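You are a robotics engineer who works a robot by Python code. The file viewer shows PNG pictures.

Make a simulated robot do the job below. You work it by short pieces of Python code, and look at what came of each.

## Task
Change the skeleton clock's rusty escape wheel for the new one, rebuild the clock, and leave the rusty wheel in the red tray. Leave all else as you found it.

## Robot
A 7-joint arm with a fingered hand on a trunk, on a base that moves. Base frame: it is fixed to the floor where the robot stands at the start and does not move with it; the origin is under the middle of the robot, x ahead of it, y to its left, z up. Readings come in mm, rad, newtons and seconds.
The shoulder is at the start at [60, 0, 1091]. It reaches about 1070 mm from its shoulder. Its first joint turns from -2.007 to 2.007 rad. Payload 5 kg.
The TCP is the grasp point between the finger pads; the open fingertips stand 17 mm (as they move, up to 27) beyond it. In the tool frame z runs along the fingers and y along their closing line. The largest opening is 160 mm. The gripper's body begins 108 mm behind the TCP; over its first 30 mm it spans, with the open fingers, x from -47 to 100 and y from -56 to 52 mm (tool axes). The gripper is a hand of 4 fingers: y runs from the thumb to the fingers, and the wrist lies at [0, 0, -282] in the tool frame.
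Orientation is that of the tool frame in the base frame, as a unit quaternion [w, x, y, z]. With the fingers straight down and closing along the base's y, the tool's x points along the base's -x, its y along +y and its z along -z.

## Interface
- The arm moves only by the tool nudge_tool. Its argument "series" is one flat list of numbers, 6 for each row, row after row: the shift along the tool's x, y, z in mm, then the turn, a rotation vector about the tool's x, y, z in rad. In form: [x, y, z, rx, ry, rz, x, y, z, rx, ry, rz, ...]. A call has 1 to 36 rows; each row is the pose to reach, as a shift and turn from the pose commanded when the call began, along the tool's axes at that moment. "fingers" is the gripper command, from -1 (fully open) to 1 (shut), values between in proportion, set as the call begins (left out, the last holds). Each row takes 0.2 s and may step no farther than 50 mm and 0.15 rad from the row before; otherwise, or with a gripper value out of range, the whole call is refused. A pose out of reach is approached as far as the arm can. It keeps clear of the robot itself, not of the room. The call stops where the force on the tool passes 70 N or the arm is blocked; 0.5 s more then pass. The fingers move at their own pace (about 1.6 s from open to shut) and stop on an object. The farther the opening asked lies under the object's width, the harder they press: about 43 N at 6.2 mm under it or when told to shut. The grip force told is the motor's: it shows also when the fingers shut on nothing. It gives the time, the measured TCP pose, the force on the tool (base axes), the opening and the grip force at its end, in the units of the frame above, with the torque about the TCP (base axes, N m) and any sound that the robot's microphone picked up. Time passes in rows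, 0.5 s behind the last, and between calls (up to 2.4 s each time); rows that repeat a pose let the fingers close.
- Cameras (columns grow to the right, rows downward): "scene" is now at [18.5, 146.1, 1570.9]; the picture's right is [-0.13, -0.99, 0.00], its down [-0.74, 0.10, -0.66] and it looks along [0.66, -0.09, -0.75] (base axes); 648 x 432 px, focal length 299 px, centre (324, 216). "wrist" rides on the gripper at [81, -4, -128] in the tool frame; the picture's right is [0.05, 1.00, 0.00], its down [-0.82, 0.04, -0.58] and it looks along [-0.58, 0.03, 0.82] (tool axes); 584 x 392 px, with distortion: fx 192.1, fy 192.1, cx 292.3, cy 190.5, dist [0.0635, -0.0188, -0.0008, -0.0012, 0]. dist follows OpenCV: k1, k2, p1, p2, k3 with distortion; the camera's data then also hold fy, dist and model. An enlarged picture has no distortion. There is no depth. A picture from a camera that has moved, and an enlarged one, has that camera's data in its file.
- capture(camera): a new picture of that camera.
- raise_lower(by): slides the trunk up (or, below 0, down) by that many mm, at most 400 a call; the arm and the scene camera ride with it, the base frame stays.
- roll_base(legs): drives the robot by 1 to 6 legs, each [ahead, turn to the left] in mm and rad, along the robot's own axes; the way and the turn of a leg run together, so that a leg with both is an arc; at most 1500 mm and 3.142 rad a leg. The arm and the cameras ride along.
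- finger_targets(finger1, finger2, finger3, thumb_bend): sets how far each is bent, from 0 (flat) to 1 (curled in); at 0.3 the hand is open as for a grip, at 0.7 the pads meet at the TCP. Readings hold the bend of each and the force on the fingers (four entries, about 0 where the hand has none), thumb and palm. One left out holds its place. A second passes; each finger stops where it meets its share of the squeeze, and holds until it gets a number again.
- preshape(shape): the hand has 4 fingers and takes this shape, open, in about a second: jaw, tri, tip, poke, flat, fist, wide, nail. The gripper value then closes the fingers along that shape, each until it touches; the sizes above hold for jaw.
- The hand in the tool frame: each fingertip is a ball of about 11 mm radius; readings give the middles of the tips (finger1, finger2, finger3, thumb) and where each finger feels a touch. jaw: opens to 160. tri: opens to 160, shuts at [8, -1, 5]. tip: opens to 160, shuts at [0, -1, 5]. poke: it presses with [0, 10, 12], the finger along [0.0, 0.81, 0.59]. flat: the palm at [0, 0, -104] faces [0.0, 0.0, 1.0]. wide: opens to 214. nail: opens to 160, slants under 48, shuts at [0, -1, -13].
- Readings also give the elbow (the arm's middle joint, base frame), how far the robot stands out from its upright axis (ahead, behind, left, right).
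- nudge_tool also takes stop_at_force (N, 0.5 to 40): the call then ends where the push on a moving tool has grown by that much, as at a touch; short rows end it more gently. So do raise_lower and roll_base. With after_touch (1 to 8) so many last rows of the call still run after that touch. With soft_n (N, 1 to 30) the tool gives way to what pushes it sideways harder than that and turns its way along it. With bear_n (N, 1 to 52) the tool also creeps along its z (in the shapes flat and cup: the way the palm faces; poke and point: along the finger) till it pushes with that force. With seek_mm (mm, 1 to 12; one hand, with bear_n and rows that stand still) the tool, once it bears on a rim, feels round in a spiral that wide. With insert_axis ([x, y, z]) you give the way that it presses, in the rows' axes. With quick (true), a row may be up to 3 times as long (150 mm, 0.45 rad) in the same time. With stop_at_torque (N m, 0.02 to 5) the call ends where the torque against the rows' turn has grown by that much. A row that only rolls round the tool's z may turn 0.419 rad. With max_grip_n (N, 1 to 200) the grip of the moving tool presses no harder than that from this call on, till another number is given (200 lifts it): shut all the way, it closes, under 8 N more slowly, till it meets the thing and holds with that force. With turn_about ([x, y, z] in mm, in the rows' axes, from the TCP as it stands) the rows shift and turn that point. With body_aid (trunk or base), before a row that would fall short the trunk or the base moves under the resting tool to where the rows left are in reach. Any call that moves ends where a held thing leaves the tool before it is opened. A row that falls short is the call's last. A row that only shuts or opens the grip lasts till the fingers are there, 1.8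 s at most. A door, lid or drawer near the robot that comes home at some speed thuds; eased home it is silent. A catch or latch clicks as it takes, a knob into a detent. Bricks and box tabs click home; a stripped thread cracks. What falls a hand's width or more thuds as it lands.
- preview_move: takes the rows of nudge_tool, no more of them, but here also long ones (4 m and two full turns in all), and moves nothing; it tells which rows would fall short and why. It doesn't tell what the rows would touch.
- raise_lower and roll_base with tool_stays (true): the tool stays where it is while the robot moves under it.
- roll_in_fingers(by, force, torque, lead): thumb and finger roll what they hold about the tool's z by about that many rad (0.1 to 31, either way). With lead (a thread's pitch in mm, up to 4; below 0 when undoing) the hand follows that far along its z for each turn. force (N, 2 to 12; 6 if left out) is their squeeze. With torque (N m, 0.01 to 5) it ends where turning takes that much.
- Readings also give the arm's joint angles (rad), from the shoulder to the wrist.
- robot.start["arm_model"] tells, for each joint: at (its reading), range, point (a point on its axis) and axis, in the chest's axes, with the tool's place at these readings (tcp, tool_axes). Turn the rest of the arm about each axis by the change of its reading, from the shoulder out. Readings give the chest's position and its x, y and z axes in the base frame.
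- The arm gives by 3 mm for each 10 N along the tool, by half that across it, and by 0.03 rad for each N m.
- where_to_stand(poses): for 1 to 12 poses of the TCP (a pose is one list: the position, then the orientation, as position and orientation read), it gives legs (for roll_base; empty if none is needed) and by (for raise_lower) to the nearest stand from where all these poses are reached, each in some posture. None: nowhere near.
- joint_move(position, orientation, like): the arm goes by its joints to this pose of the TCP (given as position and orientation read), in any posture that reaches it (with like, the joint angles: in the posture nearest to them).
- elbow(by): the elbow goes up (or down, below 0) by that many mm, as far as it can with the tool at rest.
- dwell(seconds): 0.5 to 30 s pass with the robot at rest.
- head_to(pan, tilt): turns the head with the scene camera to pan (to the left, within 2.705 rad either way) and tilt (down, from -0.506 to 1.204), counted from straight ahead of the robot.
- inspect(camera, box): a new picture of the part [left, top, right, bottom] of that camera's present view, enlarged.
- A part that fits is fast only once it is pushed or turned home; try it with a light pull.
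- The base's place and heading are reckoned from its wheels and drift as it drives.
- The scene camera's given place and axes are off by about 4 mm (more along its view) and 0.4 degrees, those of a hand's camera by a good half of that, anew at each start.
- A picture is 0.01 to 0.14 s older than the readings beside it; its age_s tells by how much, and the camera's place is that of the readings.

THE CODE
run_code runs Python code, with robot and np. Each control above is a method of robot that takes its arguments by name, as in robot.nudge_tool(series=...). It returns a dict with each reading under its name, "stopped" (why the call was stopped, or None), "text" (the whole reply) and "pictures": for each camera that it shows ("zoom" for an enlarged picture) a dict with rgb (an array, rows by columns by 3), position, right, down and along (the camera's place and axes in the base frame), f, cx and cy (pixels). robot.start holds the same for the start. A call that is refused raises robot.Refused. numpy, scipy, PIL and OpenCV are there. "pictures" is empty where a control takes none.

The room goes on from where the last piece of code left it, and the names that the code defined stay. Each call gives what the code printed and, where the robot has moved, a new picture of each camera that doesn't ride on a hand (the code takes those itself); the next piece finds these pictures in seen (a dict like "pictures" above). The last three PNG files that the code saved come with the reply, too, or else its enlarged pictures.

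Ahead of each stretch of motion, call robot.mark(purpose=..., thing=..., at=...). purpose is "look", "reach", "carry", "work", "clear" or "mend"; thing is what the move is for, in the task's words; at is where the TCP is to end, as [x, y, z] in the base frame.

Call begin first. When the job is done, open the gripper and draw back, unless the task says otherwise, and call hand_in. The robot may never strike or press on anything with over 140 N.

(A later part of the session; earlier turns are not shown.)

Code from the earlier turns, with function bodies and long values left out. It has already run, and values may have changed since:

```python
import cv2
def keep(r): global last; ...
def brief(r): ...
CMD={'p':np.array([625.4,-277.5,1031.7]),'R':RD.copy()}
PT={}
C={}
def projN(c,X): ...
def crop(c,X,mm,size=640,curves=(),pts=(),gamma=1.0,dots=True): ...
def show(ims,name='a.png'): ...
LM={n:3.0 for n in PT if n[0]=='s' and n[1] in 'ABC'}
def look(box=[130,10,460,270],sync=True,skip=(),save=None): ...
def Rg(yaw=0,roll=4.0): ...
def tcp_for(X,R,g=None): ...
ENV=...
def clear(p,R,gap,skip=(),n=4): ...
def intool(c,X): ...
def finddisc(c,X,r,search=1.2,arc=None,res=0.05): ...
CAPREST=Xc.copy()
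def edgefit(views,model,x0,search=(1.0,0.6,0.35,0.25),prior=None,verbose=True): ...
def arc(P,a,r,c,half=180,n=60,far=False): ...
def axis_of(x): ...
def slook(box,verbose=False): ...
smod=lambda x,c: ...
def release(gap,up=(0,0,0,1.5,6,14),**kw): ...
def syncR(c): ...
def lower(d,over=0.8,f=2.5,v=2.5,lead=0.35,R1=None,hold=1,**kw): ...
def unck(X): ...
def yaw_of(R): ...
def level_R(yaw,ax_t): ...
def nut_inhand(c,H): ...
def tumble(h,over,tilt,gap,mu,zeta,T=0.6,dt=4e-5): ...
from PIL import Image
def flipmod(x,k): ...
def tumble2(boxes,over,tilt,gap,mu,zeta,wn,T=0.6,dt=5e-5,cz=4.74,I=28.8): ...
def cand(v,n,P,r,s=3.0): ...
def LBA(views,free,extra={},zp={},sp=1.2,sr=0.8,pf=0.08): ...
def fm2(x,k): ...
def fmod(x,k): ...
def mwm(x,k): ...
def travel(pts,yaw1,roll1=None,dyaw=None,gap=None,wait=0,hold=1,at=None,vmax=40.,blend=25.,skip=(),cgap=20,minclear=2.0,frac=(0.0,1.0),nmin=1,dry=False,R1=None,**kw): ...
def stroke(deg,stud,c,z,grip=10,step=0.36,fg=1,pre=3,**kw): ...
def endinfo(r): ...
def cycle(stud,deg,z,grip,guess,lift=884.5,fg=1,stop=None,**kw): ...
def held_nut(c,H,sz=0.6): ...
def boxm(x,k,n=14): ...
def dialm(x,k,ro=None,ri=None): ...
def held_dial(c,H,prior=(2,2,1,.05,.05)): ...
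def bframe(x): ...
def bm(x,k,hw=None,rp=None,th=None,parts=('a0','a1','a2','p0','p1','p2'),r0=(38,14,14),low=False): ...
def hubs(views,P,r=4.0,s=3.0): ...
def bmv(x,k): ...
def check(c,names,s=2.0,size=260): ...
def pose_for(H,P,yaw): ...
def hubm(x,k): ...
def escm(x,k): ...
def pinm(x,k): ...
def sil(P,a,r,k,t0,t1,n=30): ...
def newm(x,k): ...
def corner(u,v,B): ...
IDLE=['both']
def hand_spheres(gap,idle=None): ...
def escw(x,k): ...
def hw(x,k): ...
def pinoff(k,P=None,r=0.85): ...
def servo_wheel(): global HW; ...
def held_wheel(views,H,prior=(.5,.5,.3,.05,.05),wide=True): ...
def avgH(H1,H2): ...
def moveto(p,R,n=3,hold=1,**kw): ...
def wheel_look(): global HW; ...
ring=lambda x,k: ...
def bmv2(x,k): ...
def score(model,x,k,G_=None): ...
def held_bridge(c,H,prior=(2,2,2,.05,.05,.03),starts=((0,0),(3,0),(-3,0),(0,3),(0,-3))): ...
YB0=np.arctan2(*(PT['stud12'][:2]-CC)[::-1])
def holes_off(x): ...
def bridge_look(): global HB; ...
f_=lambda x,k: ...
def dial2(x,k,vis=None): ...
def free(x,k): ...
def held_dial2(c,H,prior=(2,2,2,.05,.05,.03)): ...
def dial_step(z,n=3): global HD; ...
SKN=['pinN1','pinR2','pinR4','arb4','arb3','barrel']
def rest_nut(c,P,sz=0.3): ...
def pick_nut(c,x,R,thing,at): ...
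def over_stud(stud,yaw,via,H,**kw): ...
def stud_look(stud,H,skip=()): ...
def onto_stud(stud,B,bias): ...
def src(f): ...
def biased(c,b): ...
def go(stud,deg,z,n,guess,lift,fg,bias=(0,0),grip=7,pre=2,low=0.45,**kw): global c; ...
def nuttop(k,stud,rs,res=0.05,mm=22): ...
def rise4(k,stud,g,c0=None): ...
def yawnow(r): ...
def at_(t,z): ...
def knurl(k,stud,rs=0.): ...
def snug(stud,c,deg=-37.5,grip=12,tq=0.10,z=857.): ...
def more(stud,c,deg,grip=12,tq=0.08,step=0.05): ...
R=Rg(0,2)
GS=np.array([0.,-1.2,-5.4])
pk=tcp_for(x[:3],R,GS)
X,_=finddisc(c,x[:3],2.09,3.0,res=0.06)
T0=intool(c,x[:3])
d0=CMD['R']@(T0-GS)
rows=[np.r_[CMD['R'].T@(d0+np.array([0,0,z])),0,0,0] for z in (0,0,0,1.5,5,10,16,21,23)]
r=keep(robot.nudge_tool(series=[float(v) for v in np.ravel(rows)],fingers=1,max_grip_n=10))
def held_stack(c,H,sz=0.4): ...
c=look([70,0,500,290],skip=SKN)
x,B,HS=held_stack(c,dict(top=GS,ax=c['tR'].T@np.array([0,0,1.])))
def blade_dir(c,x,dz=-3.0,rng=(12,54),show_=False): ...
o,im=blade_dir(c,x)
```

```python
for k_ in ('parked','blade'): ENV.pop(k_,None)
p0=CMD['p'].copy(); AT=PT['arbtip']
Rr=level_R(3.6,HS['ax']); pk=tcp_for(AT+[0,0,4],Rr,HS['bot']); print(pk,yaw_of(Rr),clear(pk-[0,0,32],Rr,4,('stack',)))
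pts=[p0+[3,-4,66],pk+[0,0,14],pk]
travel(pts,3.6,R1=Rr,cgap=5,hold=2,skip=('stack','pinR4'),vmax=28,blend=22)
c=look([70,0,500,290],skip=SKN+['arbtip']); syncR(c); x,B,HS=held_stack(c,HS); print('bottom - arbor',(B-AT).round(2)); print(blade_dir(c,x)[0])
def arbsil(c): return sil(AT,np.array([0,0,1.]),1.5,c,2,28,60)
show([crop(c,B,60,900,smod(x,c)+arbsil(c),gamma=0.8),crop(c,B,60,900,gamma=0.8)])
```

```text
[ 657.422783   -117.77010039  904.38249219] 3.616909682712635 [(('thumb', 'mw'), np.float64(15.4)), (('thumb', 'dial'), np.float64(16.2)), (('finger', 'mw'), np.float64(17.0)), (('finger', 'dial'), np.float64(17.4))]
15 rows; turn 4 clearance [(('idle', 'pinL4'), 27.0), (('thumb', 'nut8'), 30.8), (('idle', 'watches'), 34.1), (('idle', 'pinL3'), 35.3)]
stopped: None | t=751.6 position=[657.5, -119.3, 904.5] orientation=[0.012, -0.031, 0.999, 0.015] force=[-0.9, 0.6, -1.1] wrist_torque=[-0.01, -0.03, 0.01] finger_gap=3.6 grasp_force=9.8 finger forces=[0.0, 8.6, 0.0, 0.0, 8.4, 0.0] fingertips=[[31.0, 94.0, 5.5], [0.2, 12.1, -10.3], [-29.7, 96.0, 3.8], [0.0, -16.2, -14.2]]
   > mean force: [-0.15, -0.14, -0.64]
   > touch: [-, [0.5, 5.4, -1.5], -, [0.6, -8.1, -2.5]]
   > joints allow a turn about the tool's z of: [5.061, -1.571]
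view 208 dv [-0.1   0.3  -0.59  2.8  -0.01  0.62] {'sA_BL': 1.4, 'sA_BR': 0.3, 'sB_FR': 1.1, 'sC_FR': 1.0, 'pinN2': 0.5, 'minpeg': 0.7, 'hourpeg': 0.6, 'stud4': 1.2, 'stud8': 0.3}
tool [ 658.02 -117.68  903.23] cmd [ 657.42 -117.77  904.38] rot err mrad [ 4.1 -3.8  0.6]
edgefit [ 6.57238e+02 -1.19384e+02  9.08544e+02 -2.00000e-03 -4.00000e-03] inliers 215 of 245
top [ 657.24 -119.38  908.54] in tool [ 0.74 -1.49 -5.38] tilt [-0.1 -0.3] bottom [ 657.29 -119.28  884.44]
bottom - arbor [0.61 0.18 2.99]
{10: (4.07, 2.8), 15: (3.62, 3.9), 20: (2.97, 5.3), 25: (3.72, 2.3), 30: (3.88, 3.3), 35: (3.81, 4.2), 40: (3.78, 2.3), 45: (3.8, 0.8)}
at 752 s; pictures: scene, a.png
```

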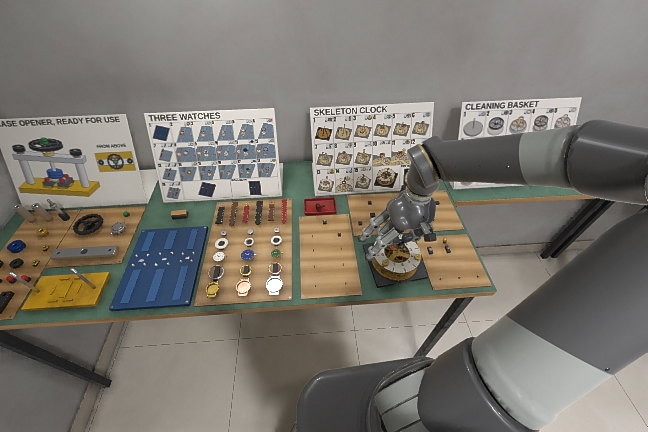

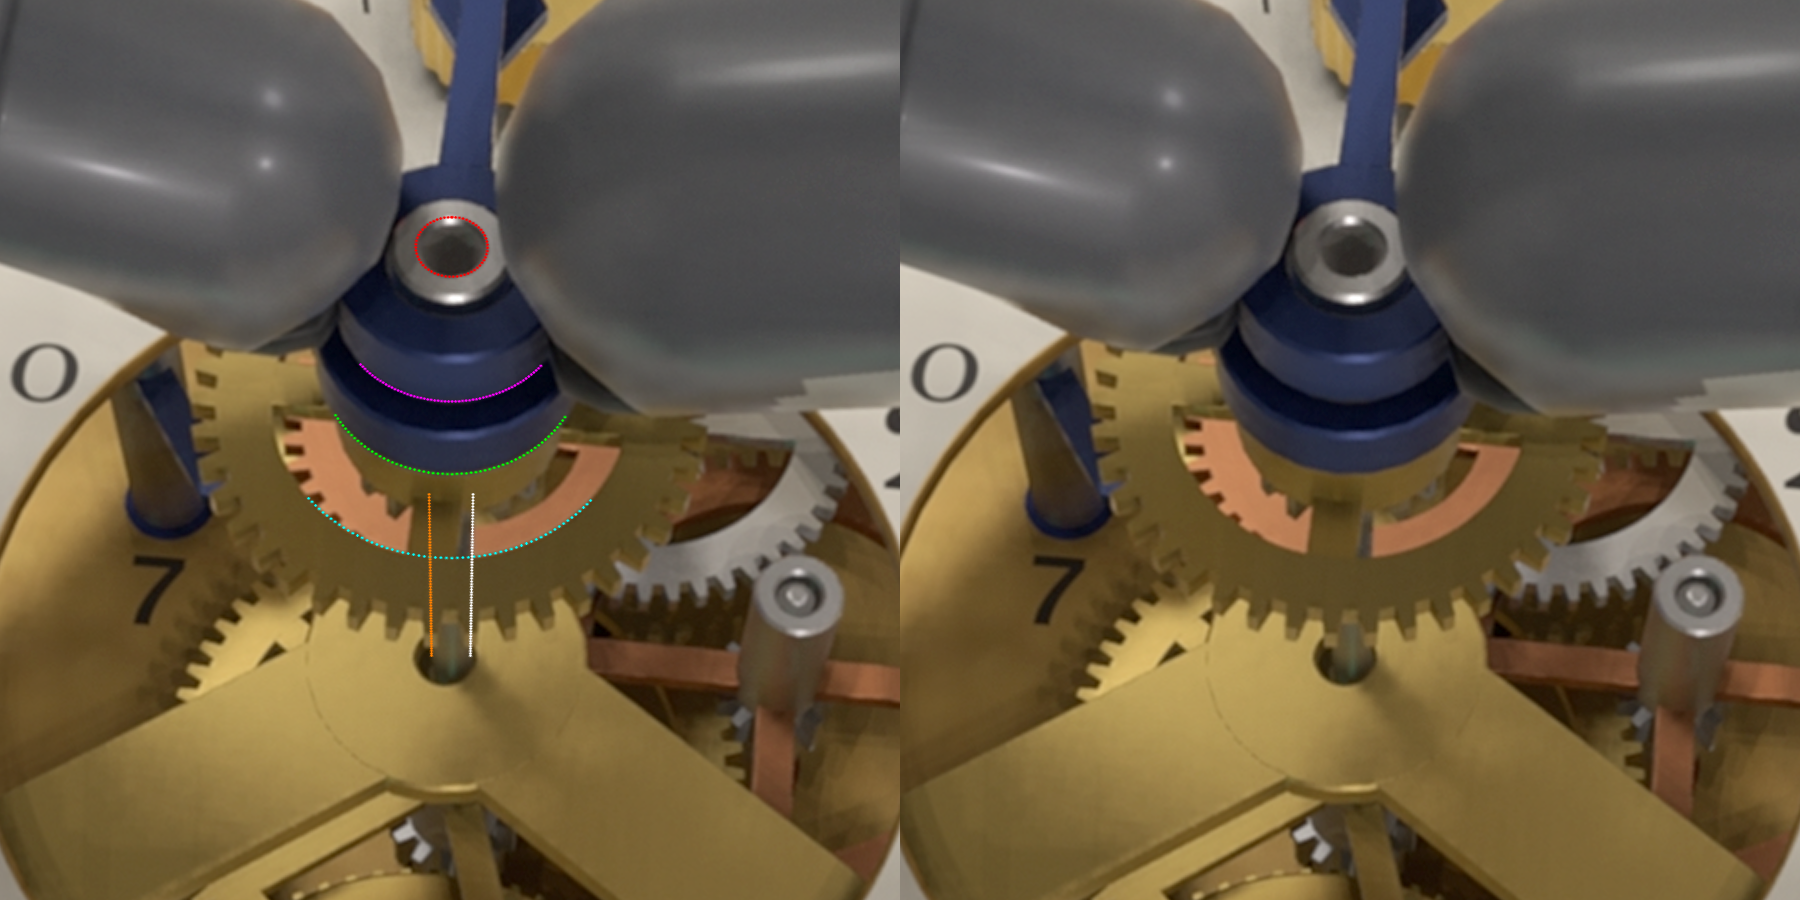

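```python
d=np.r_[(AT-B)[:2],877.7-x[2]]; print(d)
r=lower(d,over=0.8,f=2.5,v=2.2,lead=0.06,hold=1)
c=look([70,0,500,290],skip=SKN+['arbtip']); syncR(c); x,B,HS=held_stack(c,HS); print('bottom - arbor',(B-AT).round(2),'above seat',round(x[2]-877.7,2)); print(blade_dir(c,x)[0])
show([crop(c,x[:3]-[0,0,12],60,900,smod(x,c),gamma=0.8)])
```

```text
[ -0.61348797  -0.18046877 -30.84354383]
stopped: stopped in row 19: the force on the tool changed by as much as was asked; the commanded pose now lies on the row's line, as far along as the tool got | t=755.8 position=[657.4, -118.9, 874.9] orientation=[0.013, -0.035, 0.999, 0.015] force=[0.0, -0.8, 1.2] wrist_torque=[-0.03, 0.01, -0.01] finger_gap=3.1 grasp_force=10.2 finger forces=[0.0, 9.0, 0.0, 0.0, 9.2, 0.1] fingertips=[[31.0, 94.0, 5.5], [0.2, 12.1, -10.3], [-29.8, 94.6, 3.6], [-0.2, -17.4, -12.6]]
   > touch: [-, [0.0, 5.4, -1.3], -, [0.4, -7.8, -1.7]]
   > joints allow a turn about the tool's z of: [6.283, -1.571]
   > stopped in row 19: the force on the tool changed by as much as was asked; the commanded pose now lies on the row's line, as far along as the tool got
view 209 dv [-0.22  1.16 -0.88  0.73 -1.    0.82] {'sB_FL': 0.4, 'sC_FR': 0.9, 'minpeg': 0.9, 'hourpeg': 1.4, 'stud4': 1.4, 'stud8': 0.4, 'stud12': 1.0}
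tool [ 657.5  -117.82  873.14] cmd [ 657.4  -117.86  871.59] rot err mrad [-0.5 -0.2  7.8]
edgefit [ 6.54617e+02 -1.20117e+02  8.78619e+02  1.41000e-01 -4.10000e-02] inliers 121 of 245
top [ 654.62 -120.12  878.62] in tool [ 2.89 -1.92 -5.61] tilt [ 8.1 -2.3] bottom [ 651.26 -119.15  854.77]
bottom - arbor [ -5.43   0.31 -26.68] above seat 0.92
{10: (4.23, 3.2), 15: (3.96, 2.9), 20: (4.28, 5.1), 25: (3.98, 5.4), 30: (4.16, 2.6), 35: (4.25, 3.0), 40: (4.24, 4.5), 45: (4.17, 3.5), 50: (4.21, 1.6), 55: (4.22, 0.4)}
at 756 s; pictures: scene, a.png
```

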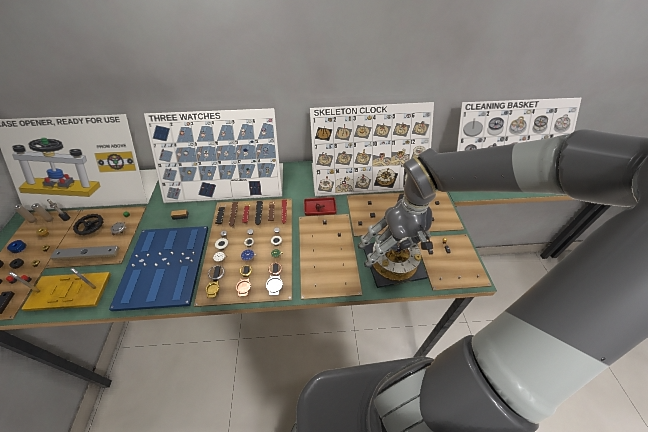

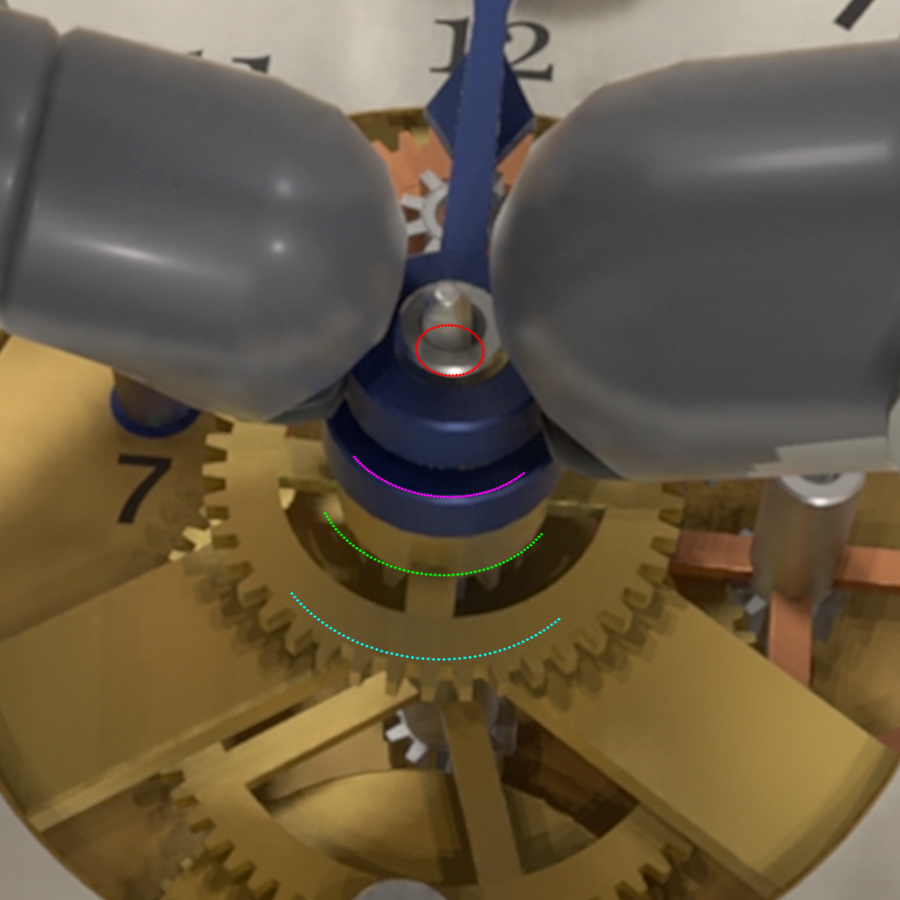

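```python
def seat_fit(k,P0,z0=878.):
    md=lambda x,k_:smod(np.r_[x[:3],0,0],k_)[1:]+[arc(np.array(x[:3]),[0,0,1],2.09,k_,70)]
    x=edgefit([k],md,np.r_[P0[:2],z0],search=(1.0,0.6,0.35,0.25),prior=(0.15,0.5,2)); return x,md(x,k)
x,cu=seat_fit(c,AT); x0,cu0=seat_fit(C[11],np.array([647.3,-119.65])); x1,cu1=seat_fit(C[10],np.array([647.3,-119.65]))
print(intool(c,x).round(2))
show([crop(c,x-[0,0,6],36,600,cu,gamma=0.8),crop(C[11],x0-[0,0,6],36,600,cu0,gamma=0.8),crop(C[10],x1-[0,0,6],36,600,cu1,gamma=0.8)])
```

```text
edgefit [ 655.942 -119.85   879.469] inliers 194 of 243
edgefit [ 647.617 -119.986  877.529] inliers 237 of 243
edgefit [ 647.507 -119.647  877.766] inliers 242 of 243
[ 1.53 -1.72 -6.42]
at 756 s; pictures: a.png
```

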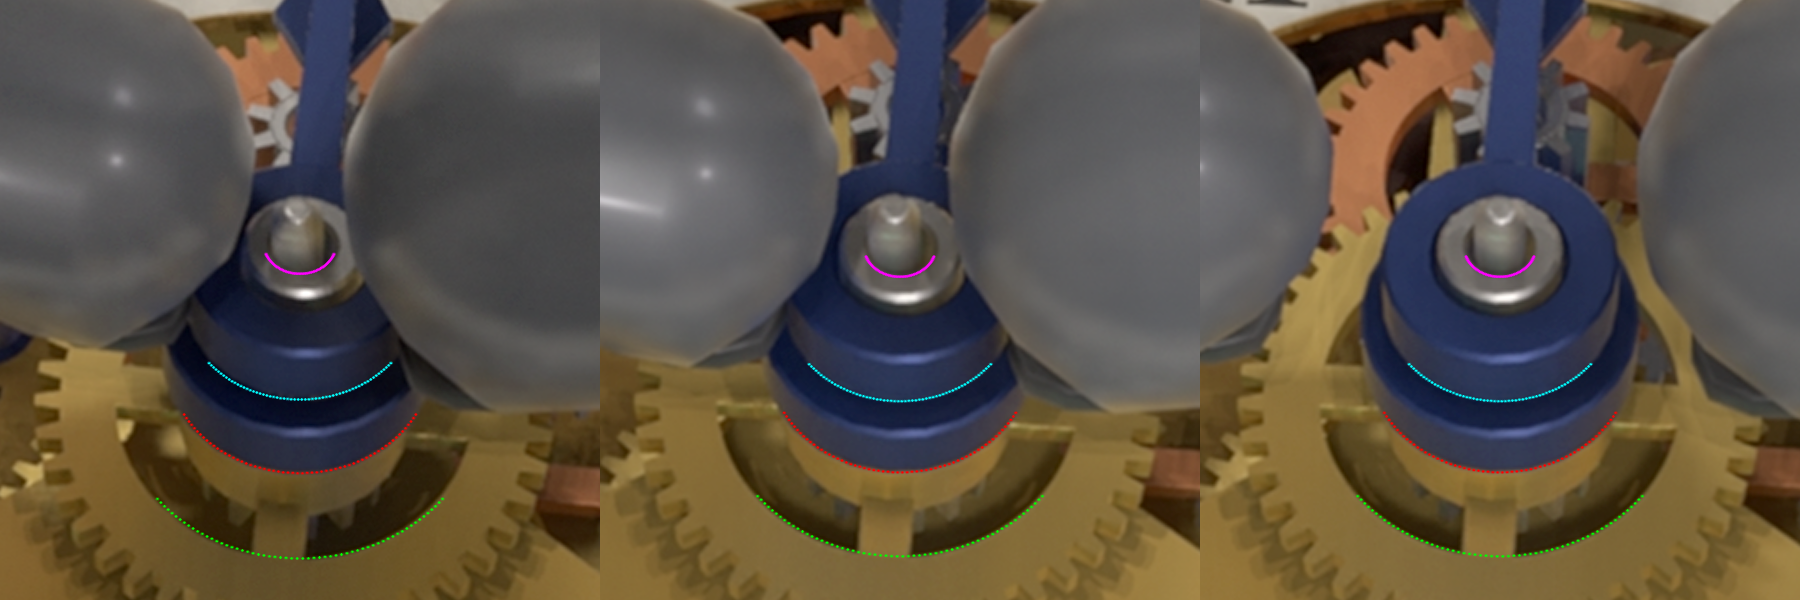

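```python
robot.mark(purpose='clear',thing='hands with hour wheel and cannon pinion',at=[657.5,-117.8,887.])
release(19,up=(0,0,0.5,3,8,14))
c=look([70,0,500,290],skip=SKN+['arbtip']); syncR(c)
x,cu=seat_fit(c,AT); print(blade_dir(c,np.r_[x,0,0])[0])
x9,cu9=seat_fit(C[9],np.array([647.3,-119.65]))
def tipfit(k,x):
    X,s=finddisc(k,np.r_[x[:2],881.45],LM['arbtip'],1.5,res=0.04); return (X-np.r_[x[:2],881.45]).round(2),round(s,2)
print(tipfit(c,x),tipfit(C[10],x1),tipfit(C[9],x9))
show([crop(c,x-[0,0,6],36,600,cu,gamma=0.8),crop(C[10],x1-[0,0,6],36,600,cu1,gamma=0.8),crop(C[9],x9-[0,0,6],36,600,cu9,gamma=0.8)])
```

```text
stopped: None | t=758.3 position=[657.4, -118.3, 889.8] orientation=[0.013, -0.035, 0.999, 0.015] force=[0.0, -0.7, 0.3] wrist_torque=[0.01, 0.0, 0.0] finger_gap=19.3 grasp_force=0.0 finger forces=[0.0, 0.0, 0.0, 0.0, 0.1, 0.0] fingertips=[[30.1, 125.3, -14.5], [0.9, 20.1, -11.0], [-29.9, 124.3, -15.0], [0.4, -22.4, -14.5]]
   > joints allow a turn about the tool's z of: [6.283, -1.571]
view 210 dv [-0.16 -0.29  0.52  0.69 -0.64 -0.12] {'sB_FL': 0.1, 'sB_FR': 0.7, 'sC_FR': 1.1, 'pinR3': 0.3, 'minpeg': 0.9, 'hourpeg': 0.5, 'stud4': 1.7, 'stud8': 0.4, 'stud12': 1.0}
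tool [ 657.7  -117.39  887.7 ] cmd [ 657.5  -117.82  887.14] rot err mrad [ 0.9 -0.5  0.8]
edgefit [ 656.355 -119.314  878.106] inliers 224 of 243
{10: (4.79, 3.0), 15: (4.21, 4.1), 20: (3.91, 5.5), 25: (4.54, 2.6), 30: (4.57, 3.6), 35: (4.45, 4.1), 40: (4.41, 1.9), 45: (4.4, 0.6)}
edgefit [ 647.533 -119.79   877.754] inliers 233 of 243
(array([ 0.53, -0.36,  0.  ]), 0.28) (array([ 0.03, -0.07,  0.  ]), 0.35) (array([-0.16, -0.06,  0.  ]), 0.33)
at 758 s; pictures: scene, a.png
```

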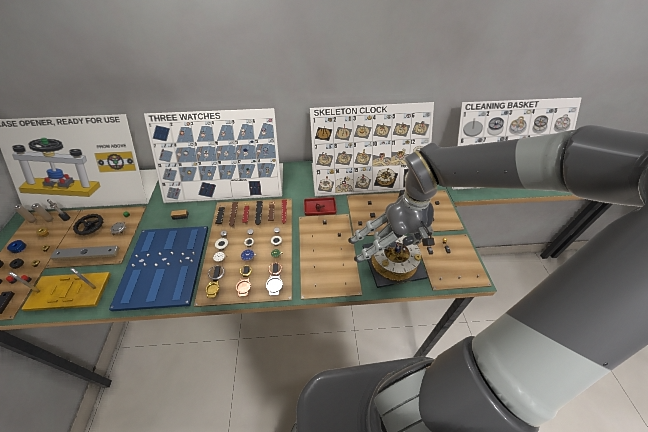

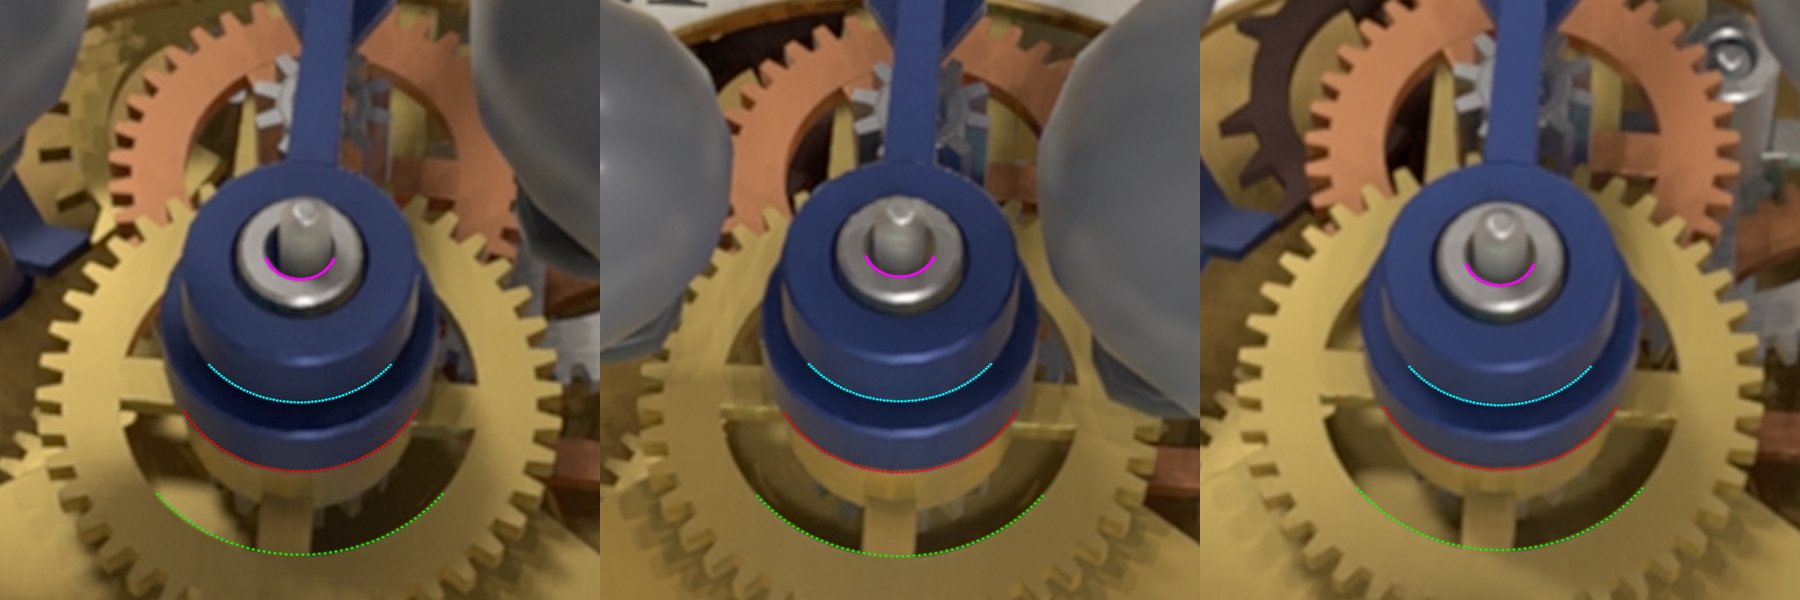

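```python
XS=x.copy()
ENV['stackh']=('cyl',*AT[:2],8.3,850,877.8); ENV['hourwheel']=('cyl',*AT[:2],16.2,850,861); ENV['blades']=('box',657,706,-122,-113,864,877.8)
IDLE[0]='both'; GC=np.array([0,-1.3,-4.6])
for y in (10,0,-10,-20,-30,-40,-50,-60,-70):
    R=Rg(y,3); print(y,clear(tcp_for(CAPREST,R,GC),R,16,('cap','small'),n=3))
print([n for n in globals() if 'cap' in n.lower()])
k=slook([415,235,465,275]); show([crop(k,CAPREST-[0,0,8],70,600,gamma=0.8),crop(C[8],CAPREST-[0,0,6],40,600,gamma=0.8),crop(C[4],np.array([647.3,-119.6,892]),40,600,gamma=0.8)])
```

```text
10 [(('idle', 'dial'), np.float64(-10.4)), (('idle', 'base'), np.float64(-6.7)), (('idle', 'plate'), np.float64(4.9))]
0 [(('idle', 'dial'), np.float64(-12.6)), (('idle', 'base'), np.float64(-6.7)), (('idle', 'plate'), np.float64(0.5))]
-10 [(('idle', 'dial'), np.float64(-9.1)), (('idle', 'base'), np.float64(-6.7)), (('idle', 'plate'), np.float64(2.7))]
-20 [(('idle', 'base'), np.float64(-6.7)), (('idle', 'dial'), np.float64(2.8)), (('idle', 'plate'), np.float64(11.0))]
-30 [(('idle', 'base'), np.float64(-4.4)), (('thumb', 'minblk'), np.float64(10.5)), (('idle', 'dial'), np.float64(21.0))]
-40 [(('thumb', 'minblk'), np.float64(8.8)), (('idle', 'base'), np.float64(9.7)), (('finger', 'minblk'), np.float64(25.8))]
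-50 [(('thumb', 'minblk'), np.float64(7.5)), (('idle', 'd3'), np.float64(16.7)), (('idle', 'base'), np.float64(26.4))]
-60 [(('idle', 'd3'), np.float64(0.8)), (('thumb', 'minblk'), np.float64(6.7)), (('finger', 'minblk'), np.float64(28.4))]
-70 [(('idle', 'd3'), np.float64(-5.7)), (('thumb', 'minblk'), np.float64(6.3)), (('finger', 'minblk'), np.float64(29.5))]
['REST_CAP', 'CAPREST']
at 758 s; pictures: a.png
```

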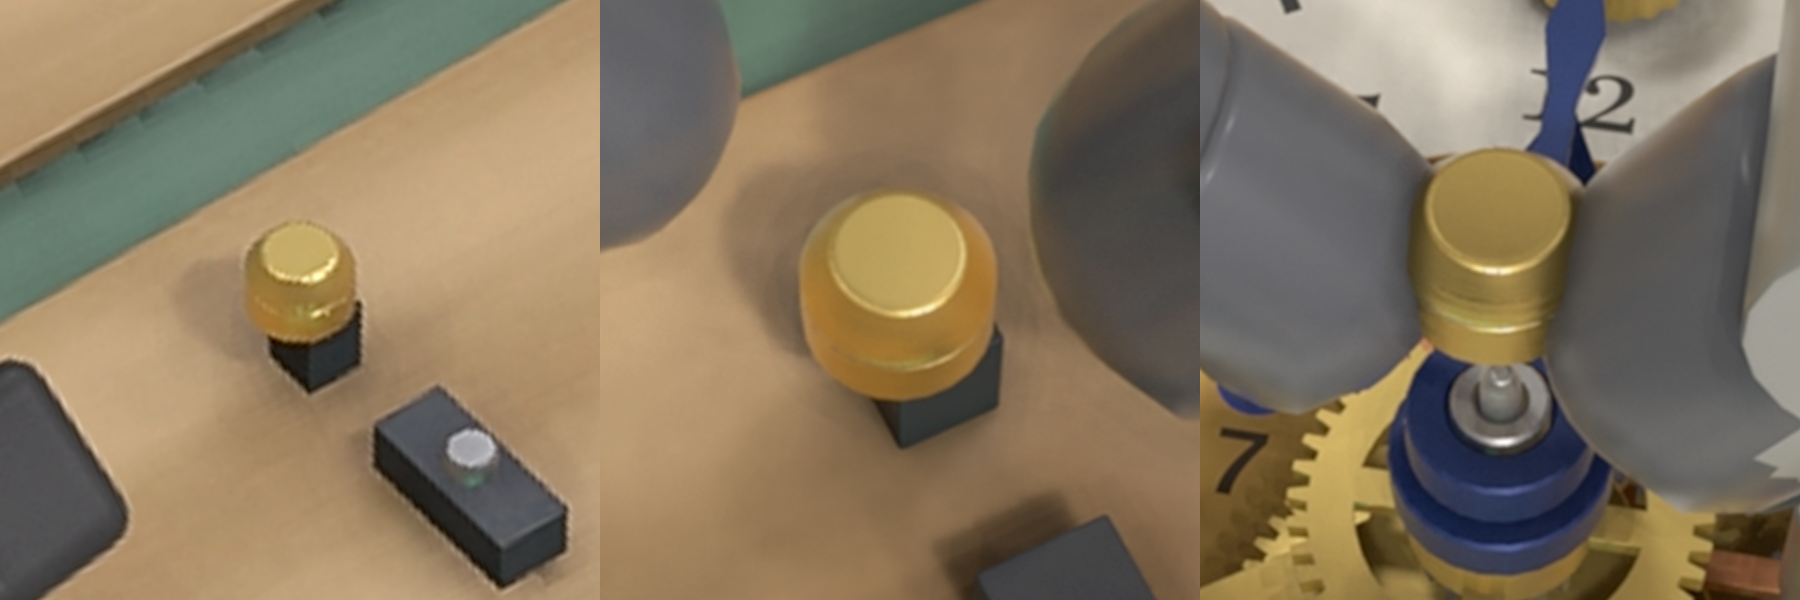

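```python
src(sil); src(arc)
def capfull(x,k):
    P=np.array(x[:3]); a=np.array([0,0,1.])
    return [arc(P,a,x[3],k,180,n=90),arc(P-a*x[4],a,x[5],k,55,n=50)]+sil(P,a,x[6],k,4.8,6.2,10)
ims=[]
for k_,P in ((C[8],CAPREST),(C[1],PT['cap']),(k,CAPREST)):
    xx=edgefit([k_],capfull,np.r_[P,4.4,8.9,6.4,6.5],search=(0.7,0.5,0.3,0.2),prior=(1,1,0.05,.3,.5,.2,.3)); ims.append(crop(k_,P-[0,0,4],22,600,capfull(xx,k_),gamma=0.8))
show(ims)
```

```text
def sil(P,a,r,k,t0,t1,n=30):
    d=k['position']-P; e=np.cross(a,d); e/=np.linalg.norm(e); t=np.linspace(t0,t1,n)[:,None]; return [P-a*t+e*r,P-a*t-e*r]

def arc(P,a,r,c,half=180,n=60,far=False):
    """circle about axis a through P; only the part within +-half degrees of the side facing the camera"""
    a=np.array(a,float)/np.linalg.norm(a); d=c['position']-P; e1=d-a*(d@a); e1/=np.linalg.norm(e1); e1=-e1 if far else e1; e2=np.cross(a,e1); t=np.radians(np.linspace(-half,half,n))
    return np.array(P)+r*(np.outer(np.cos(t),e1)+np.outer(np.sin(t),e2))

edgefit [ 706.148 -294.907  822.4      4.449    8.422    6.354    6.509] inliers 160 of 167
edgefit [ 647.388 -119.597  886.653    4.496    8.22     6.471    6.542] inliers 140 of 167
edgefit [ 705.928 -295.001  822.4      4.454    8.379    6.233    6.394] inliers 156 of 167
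at 758 s; pictures: a.png
```

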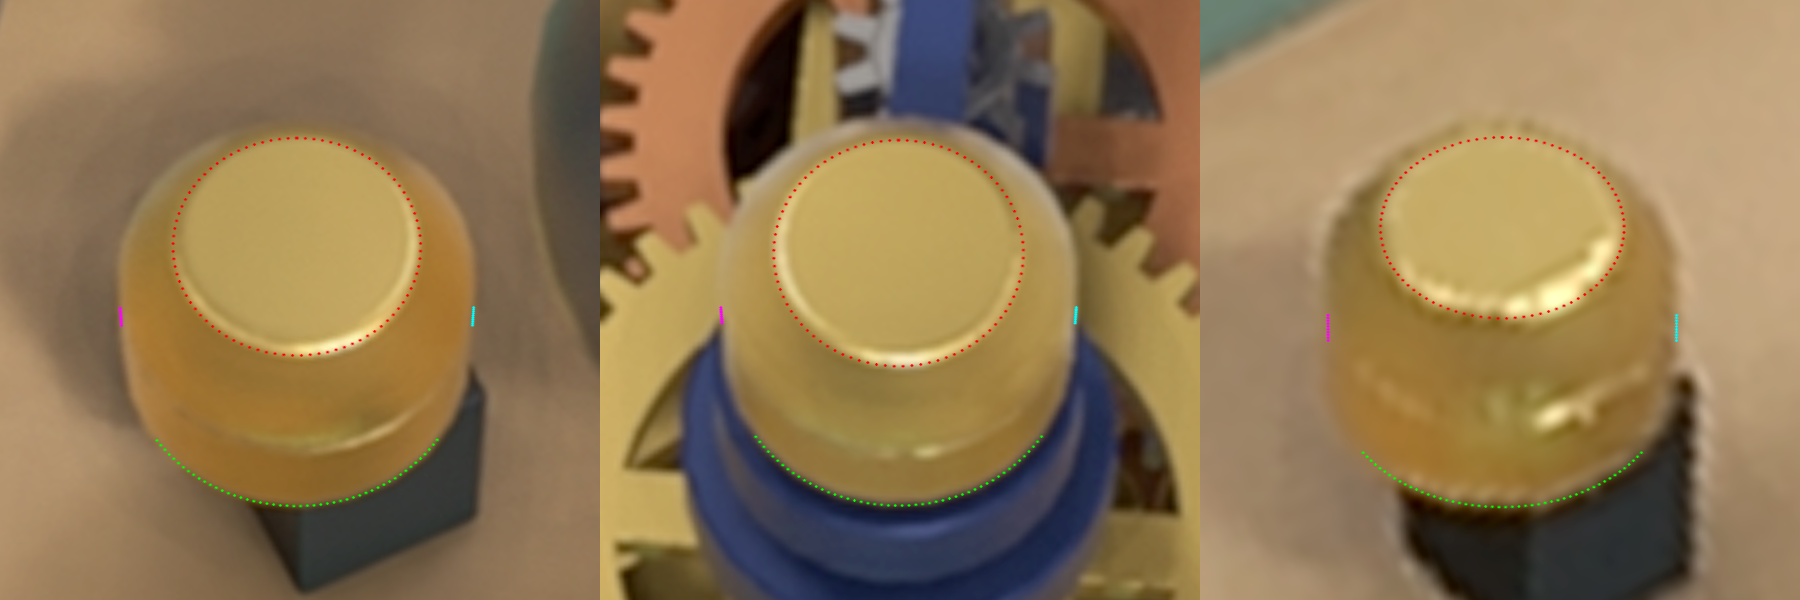

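```python
GC=np.array([0,-1.3,-5.1]); R=Rg(-45,3); PC=np.array([706.05,-294.95,822.4]); pk=tcp_for(PC,R,GC); p0=CMD['p'].copy(); IDLE[0]='half'
pts=[p0+[2,-6,14],np.array([700,-250,890.]),pk+[0,0,36],pk+[0,0,9]]
kw=dict(gap=16,cgap=19,wait=0,hold=2,vmax=30,blend=18,frac=(0.05,0.75),skip=('cap','small'))
travel(pts,-45,3,dry=True,**kw)
robot.mark(purpose='reach',thing='cap',at=[float(v) for v in pk])
travel(pts,-45,3,**kw)
def cmod(x,k):
    P=np.array(x[:3]); a=axis_of(x)
    return [arc(P,a,4.46,k,180,n=90),arc(P-a*8.4,a,6.36,k,50,n=60)]+sil(P,a,6.51,k,4.8,6.2,10)
def rest_cap(c,P):
    X,_=finddisc(c,P,4.46,3.0,res=0.07); x=edgefit([c],cmod,np.r_[X,0,0],search=(0.8,0.5,0.3),prior=(1,1,0.2,.005,.005)); print('cap in tool',intool(c,x[:3]).round(2)); return x
c=look([70,0,500,290],skip=SKN+['arbtip']); syncR(c); x=rest_cap(c,PC); show([crop(c,x[:3]-[0,0,4],50,700,cmod(x,c),gamma=0.8)])
```

```text
14 rows; turn -49 clearance [(('idle', 'blades'), 14.1), (('thumb', 'stackh'), 14.2), (('thumb', 'stack'), 15.0), (('finger', 'stackh'), 15.6)]
14 rows; turn -49 clearance [(('idle', 'blades'), 14.1), (('thumb', 'stackh'), 14.2), (('thumb', 'stack'), 15.0), (('finger', 'stackh'), 15.6)]
stopped: None | t=761.2 position=[707.3, -297.0, 827.0] orientation=[0.008, 0.384, 0.923, 0.024] force=[0.1, -0.2, 0.5] wrist_torque=[0.01, -0.01, -0.03] finger_gap=15.2 grasp_force=0.0 finger forces=[0.1, 0.0, 0.0, 0.0, 0.0, 0.0] fingertips=[[30.1, 125.3, -14.5], [0.0, 17.9, -12.1], [-29.6, 122.9, -13.1], [0.1, -20.6, -14.2]]
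   > mean force: [-0.09, -0.24, -0.7]
   > joints allow a turn about the tool's z of: [6.283, -1.92]
view 212 dv [ 0.43  0.07  0.36 -0.67  0.38 -1.05] {'sA_BL': 1.9, 'sA_BR': 0.4, 'sB_FR': 0.2, 'pinN3': 0.5, 'minpeg': 1.0, 'hourpeg': 0.7}
tool [ 707.05 -295.6   825.7 ] cmd [ 707.16 -293.84  826.38] rot err mrad [ 3.1  2.5 -2.1]
edgefit [ 7.06103e+02 -2.94988e+02  8.22483e+02  5.00000e-03 -1.10000e-02] inliers 158 of 175
cap in tool [ 1.09 -0.41  3.2 ]
at 761 s; pictures: scene, a.png
```

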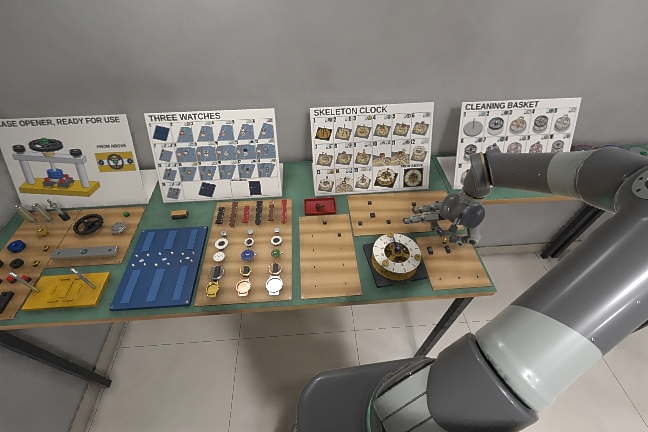

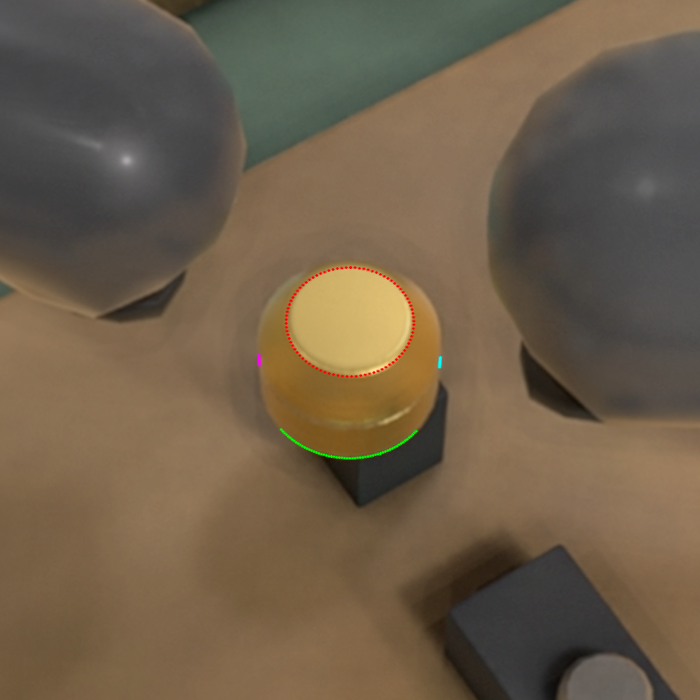

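```python
pk=tcp_for(x[:3],R,GC); lower(pk-CMD['p'],over=0,f=2.5,v=3.5,R1=R,hold=0)
c=look([70,0,500,290],skip=SKN+['arbtip']); syncR(c); x=rest_cap(c,x[:3]); T0=intool(c,x[:3])
assert abs(T0[0])<2 and abs(T0[1]+1.3)<2 and -6.6<T0[2]<-3.6
robot.mark(purpose='carry',thing='cap',at=[657.,-118.5,881.5])
d0=CMD['R']@(T0-GC); print(d0.round(2))
rows=[np.r_[CMD['R'].T@(d0+np.array([0,0,z])),0,0,0] for z in (0,0,0,2,7,14,20,22)]
r=keep(robot.nudge_tool(series=[float(v) for v in np.ravel(rows)],fingers=1,max_grip_n=7)); CMD['p']=CMD['p']+d0+[0,0,22]; brief(r)
def hmod(x,k):
    P=np.array(x[:3]); a=axis_of(x)
    return [arc(P,a,4.46,k,50,n=50),arc(P,a,4.46,k,35,n=40,far=True),arc(P-a*8.4,a,6.36,k,42,n=60)]
def held_cap(c,H,sz=0.4):
    X0=c['tp']+c['tR']@H['top']; X,_=finddisc(c,X0,4.46,2.0,res=0.07); a=c['tR']@H['ax']
    if X is None: X=X0
    x=edgefit([c],hmod,np.r_[X,a[:2]/a[2]],search=(1.0,0.7,0.4,0.25),prior=(1,1,sz,.1,.1)); ax=axis_of(x)
    H2=dict(top=intool(c,x[:3]),ax=c['tR'].T@ax); H2['bot']=H2['top']-H2['ax']*8.9; B=x[:3]-ax*8.9
    print('top',x[:3].round(2),'in tool',H2['top'].round(2),'tilt',np.degrees(x[3:]).round(1),'bottom',B.round(2)); return x,B,H2
c=look([70,0,500,290],skip=SKN+['arbtip']); syncR(c); x,B,HC=held_cap(c,dict(top=GC,ax=c['tR'].T@np.array([0,0,1.])))
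show([crop(c,x[:3]-[0,0,4],30,800,hmod(x,c),gamma=0.8),crop(c,x[:3]-[0,0,4],30,800,gamma=0.8)])
```

```text
stopped: None | t=762.3 position=[707.4, -294.4, 820.6] orientation=[0.011, 0.384, 0.923, 0.023] force=[0.4, -0.1, 0.5] wrist_torque=[0.02, 0.01, -0.01] finger_gap=15.2 grasp_force=0.0 finger forces=[0.0, 0.0, 0.1, 0.0, 0.1, 0.1] fingertips=[[30.1, 125.3, -14.5], [0.0, 17.9, -12.1], [-29.6, 122.9, -13.1], [0.1, -20.6, -14.2]]
   > joints allow a turn about the tool's z of: [6.283, -1.92]
view 213 dv [-0.15  0.34 -0.12 -0.31  0.29  0.64] {'sA_BL': 1.6, 'sA_BR': 0.4, 'sB_FR': 0.2, 'minpeg': 0.6, 'hourpeg': 0.1}
tool [ 707.96 -293.94  817.87] cmd [ 707.21 -293.88  817.46] rot err mrad [-5.7 -0.9 -3.2]
edgefit [ 7.06293e+02 -2.94921e+02  8.22404e+02  3.10000e-02 -2.00000e-03] inliers 157 of 175
cap in tool [ 0.45 -1.65 -4.62]
[-0.55  0.09 -0.5 ]
stopped: None | t=764.8 position=[706.5, -294.2, 843.1] orientation=[0.011, 0.384, 0.923, 0.023] force=[-0.5, 0.2, -0.1] wrist_torque=[0.0, 0.02, 0.01] finger_gap=3.3 grasp_force=7.3 finger forces=[0.0, 5.8, 0.0, 0.0, 5.7, 0.1] fingertips=[[29.9, 94.4, 4.0], [-0.1, 11.6, -10.9], [-29.7, 107.2, -0.7], [-0.4, -16.0, -12.8]]
   > touch: [-, [-2.3, 4.9, -2.6], -, [-0.2, -6.8, -2.1]]
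   > joints allow a turn about the tool's z of: [6.283, -1.92]
view 214 dv [-0.22  1.55 -1.   -0.13  0.13  0.64] {'sA_BL': 1.3, 'sB_FR': 0.6, 'pinN2': 0.8, 'pinN3': 0.7, 'minpeg': 0.6, 'hourpeg': 0.5}
tool [ 706.85 -293.15  839.41] cmd [ 707.41 -293.85  839.37] rot err mrad [1.3 0.2 0. ]
edgefit [ 7.06297e+02 -2.95027e+02  8.44367e+02 -6.00000e-03 -3.40000e-02] inliers 138 of 155
top [ 706.3  -295.03  844.37] in tool [-0.96 -1.47 -5.03] tilt [-0.4 -1.9] bottom [ 706.35 -294.72  835.47]
at 765 s; pictures: scene, a.png
```

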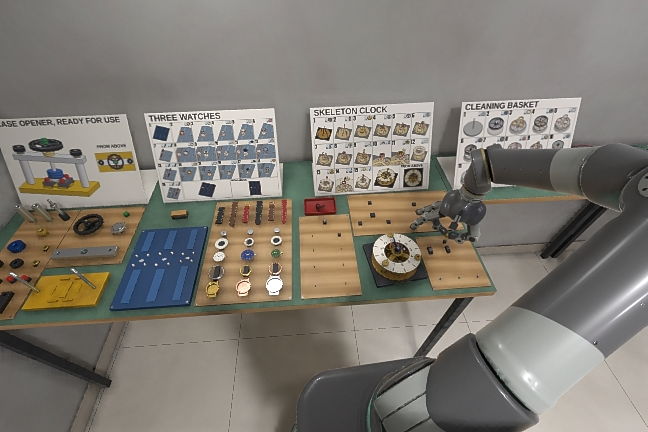

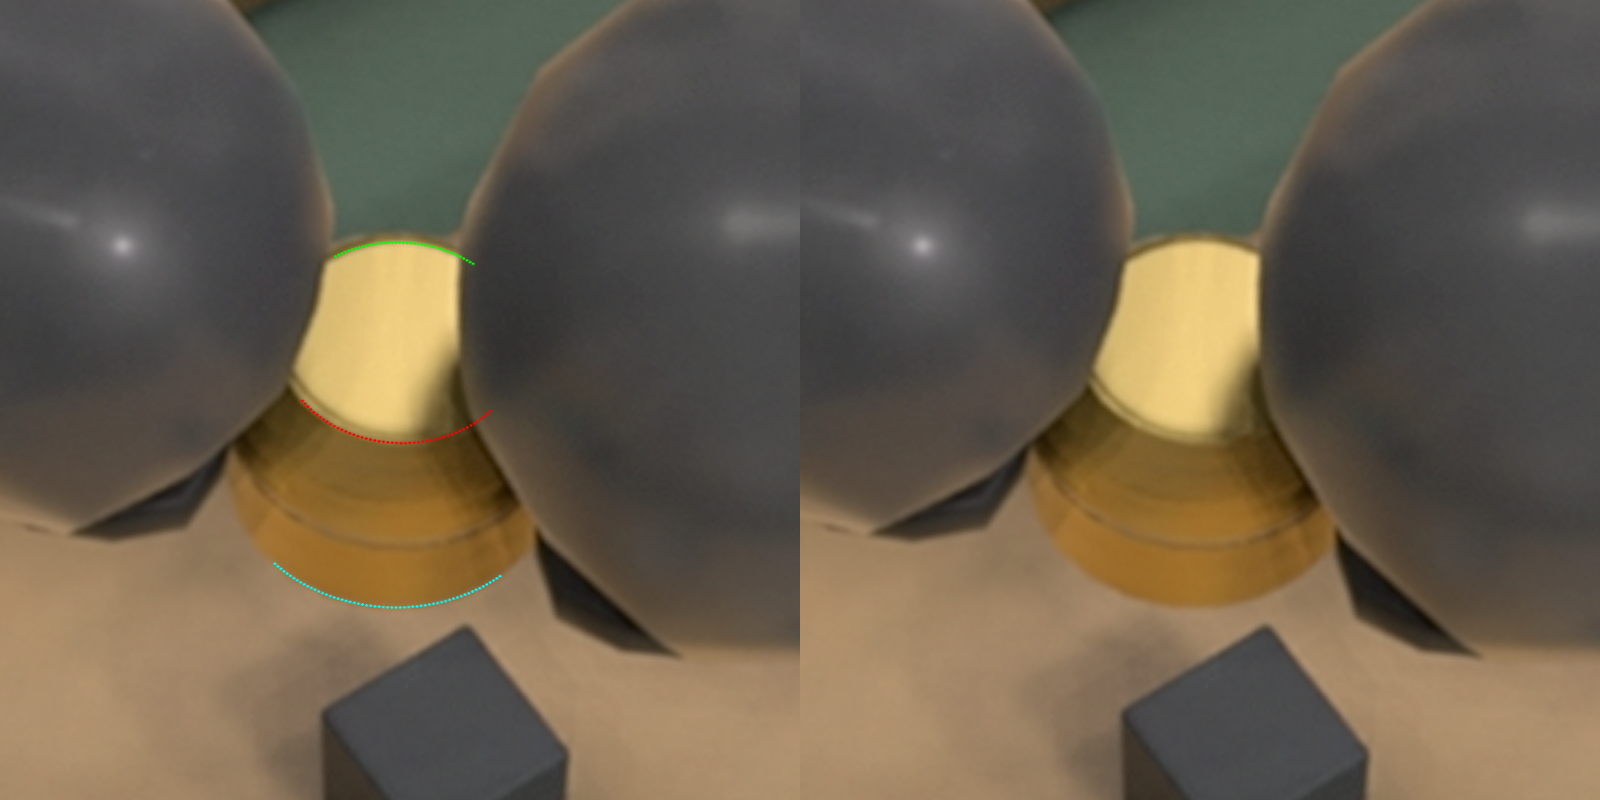

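```python
ENV.pop('cap',None); IDLE[0]='both'; p0=CMD['p'].copy()
Rr=level_R(-45,HC['ax']); pk=tcp_for(AT+[0,0,3],Rr,HC['bot']); print(pk,clear(pk-[0,0,7],Rr,3,('stack',)))
pts=[p0+[-3,8,62],pk+[0,0,14],pk]
travel(pts,-45,R1=Rr,cgap=4,hold=2,skip=('stack','small'),vmax=28,blend=22)
c=look([70,0,500,290],skip=SKN+['arbtip']); syncR(c); x,B,HC=held_cap(c,HC,0.3); print('bottom - arbor',(B-AT).round(2))
def stmod(x,k): return smod(np.r_[x[:2],877.75,0,0],k)[1:]
xs=edgefit([c],stmod,XS[:2],search=(0.8,0.5,0.3),prior=(1,1))
show([crop(c,B-[0,0,4],40,900,hmod(x,c)+stmod(xs,c)+sil(AT,np.array([0,0,1.]),1.5,c,1,3.7,12),gamma=0.8),crop(c,B-[0,0,4],40,900,gamma=0.8)])
```

```text
[ 657.19880278 -117.75092957  888.32942928] [(('thumb', 'stackh'), np.float64(4.1)), (('finger', 'blades'), np.float64(4.7)), (('finger', 'stackh'), np.float64(5.1)), (('thumb', 'blades'), np.float64(7.4))]
15 rows; turn 0 clearance [(('thumb', 'stackh'), 10.9), (('finger', 'blades'), 11.7), (('finger', 'stackh'), 12.0), (('thumb', 'blades'), 13.5)]
stopped: None | t=768.1 position=[657.5, -119.5, 889.1] orientation=[0.014, 0.38, 0.925, 0.005] force=[0.2, -0.3, -0.1] wrist_torque=[-0.01, -0.02, 0.0] finger_gap=2.8 grasp_force=7.5 finger forces=[0.0, 5.7, 0.1, 0.1, 5.7, 0.0] fingertips=[[29.9, 94.4, 4.0], [-0.1, 11.6, -10.9], [-29.7, 107.2, -0.7], [-0.4, -16.0, -12.8]]
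   > mean force: [0.06, -0.02, -0.1]
   > touch: [-, [-2.4, 4.7, -2.3], -, [-0.4, -6.9, -1.9]]
   > joints allow a turn about the tool's z of: [4.189, -2.443]
view 215 dv [-1.94 -0.01 -0.38  3.85 -0.53  0.61] {'sA_BL': 1.3, 'sA_FL': 0.4, 'sA_FR': 0.3, 'sB_FL': 0.1, 'pinN2': 0.2, 'pinN3': 0.5, 'pinR3': 0.3, 'stud8': 0.3, 'mwpin': 1.5}
tool [ 657.14 -118.3   887.78] cmd [ 657.2  -117.75  888.33] rot err mrad [ 0.4 -0.4  4.2]
edgefit [ 6.54507e+02 -1.18225e+02  8.97336e+02 -1.00000e-02  1.20000e-02] inliers 119 of 155
top [ 654.51 -118.23  897.34] in tool [ 1.7  -1.59 -9.64] tilt [-0.6  0.7] bottom [ 654.6  -118.33  888.44]
bottom - arbor [-2.09  1.13  6.99]
edgefit [ 656.518 -119.161] inliers 162 of 182
at 768 s; pictures: scene, a.png
```

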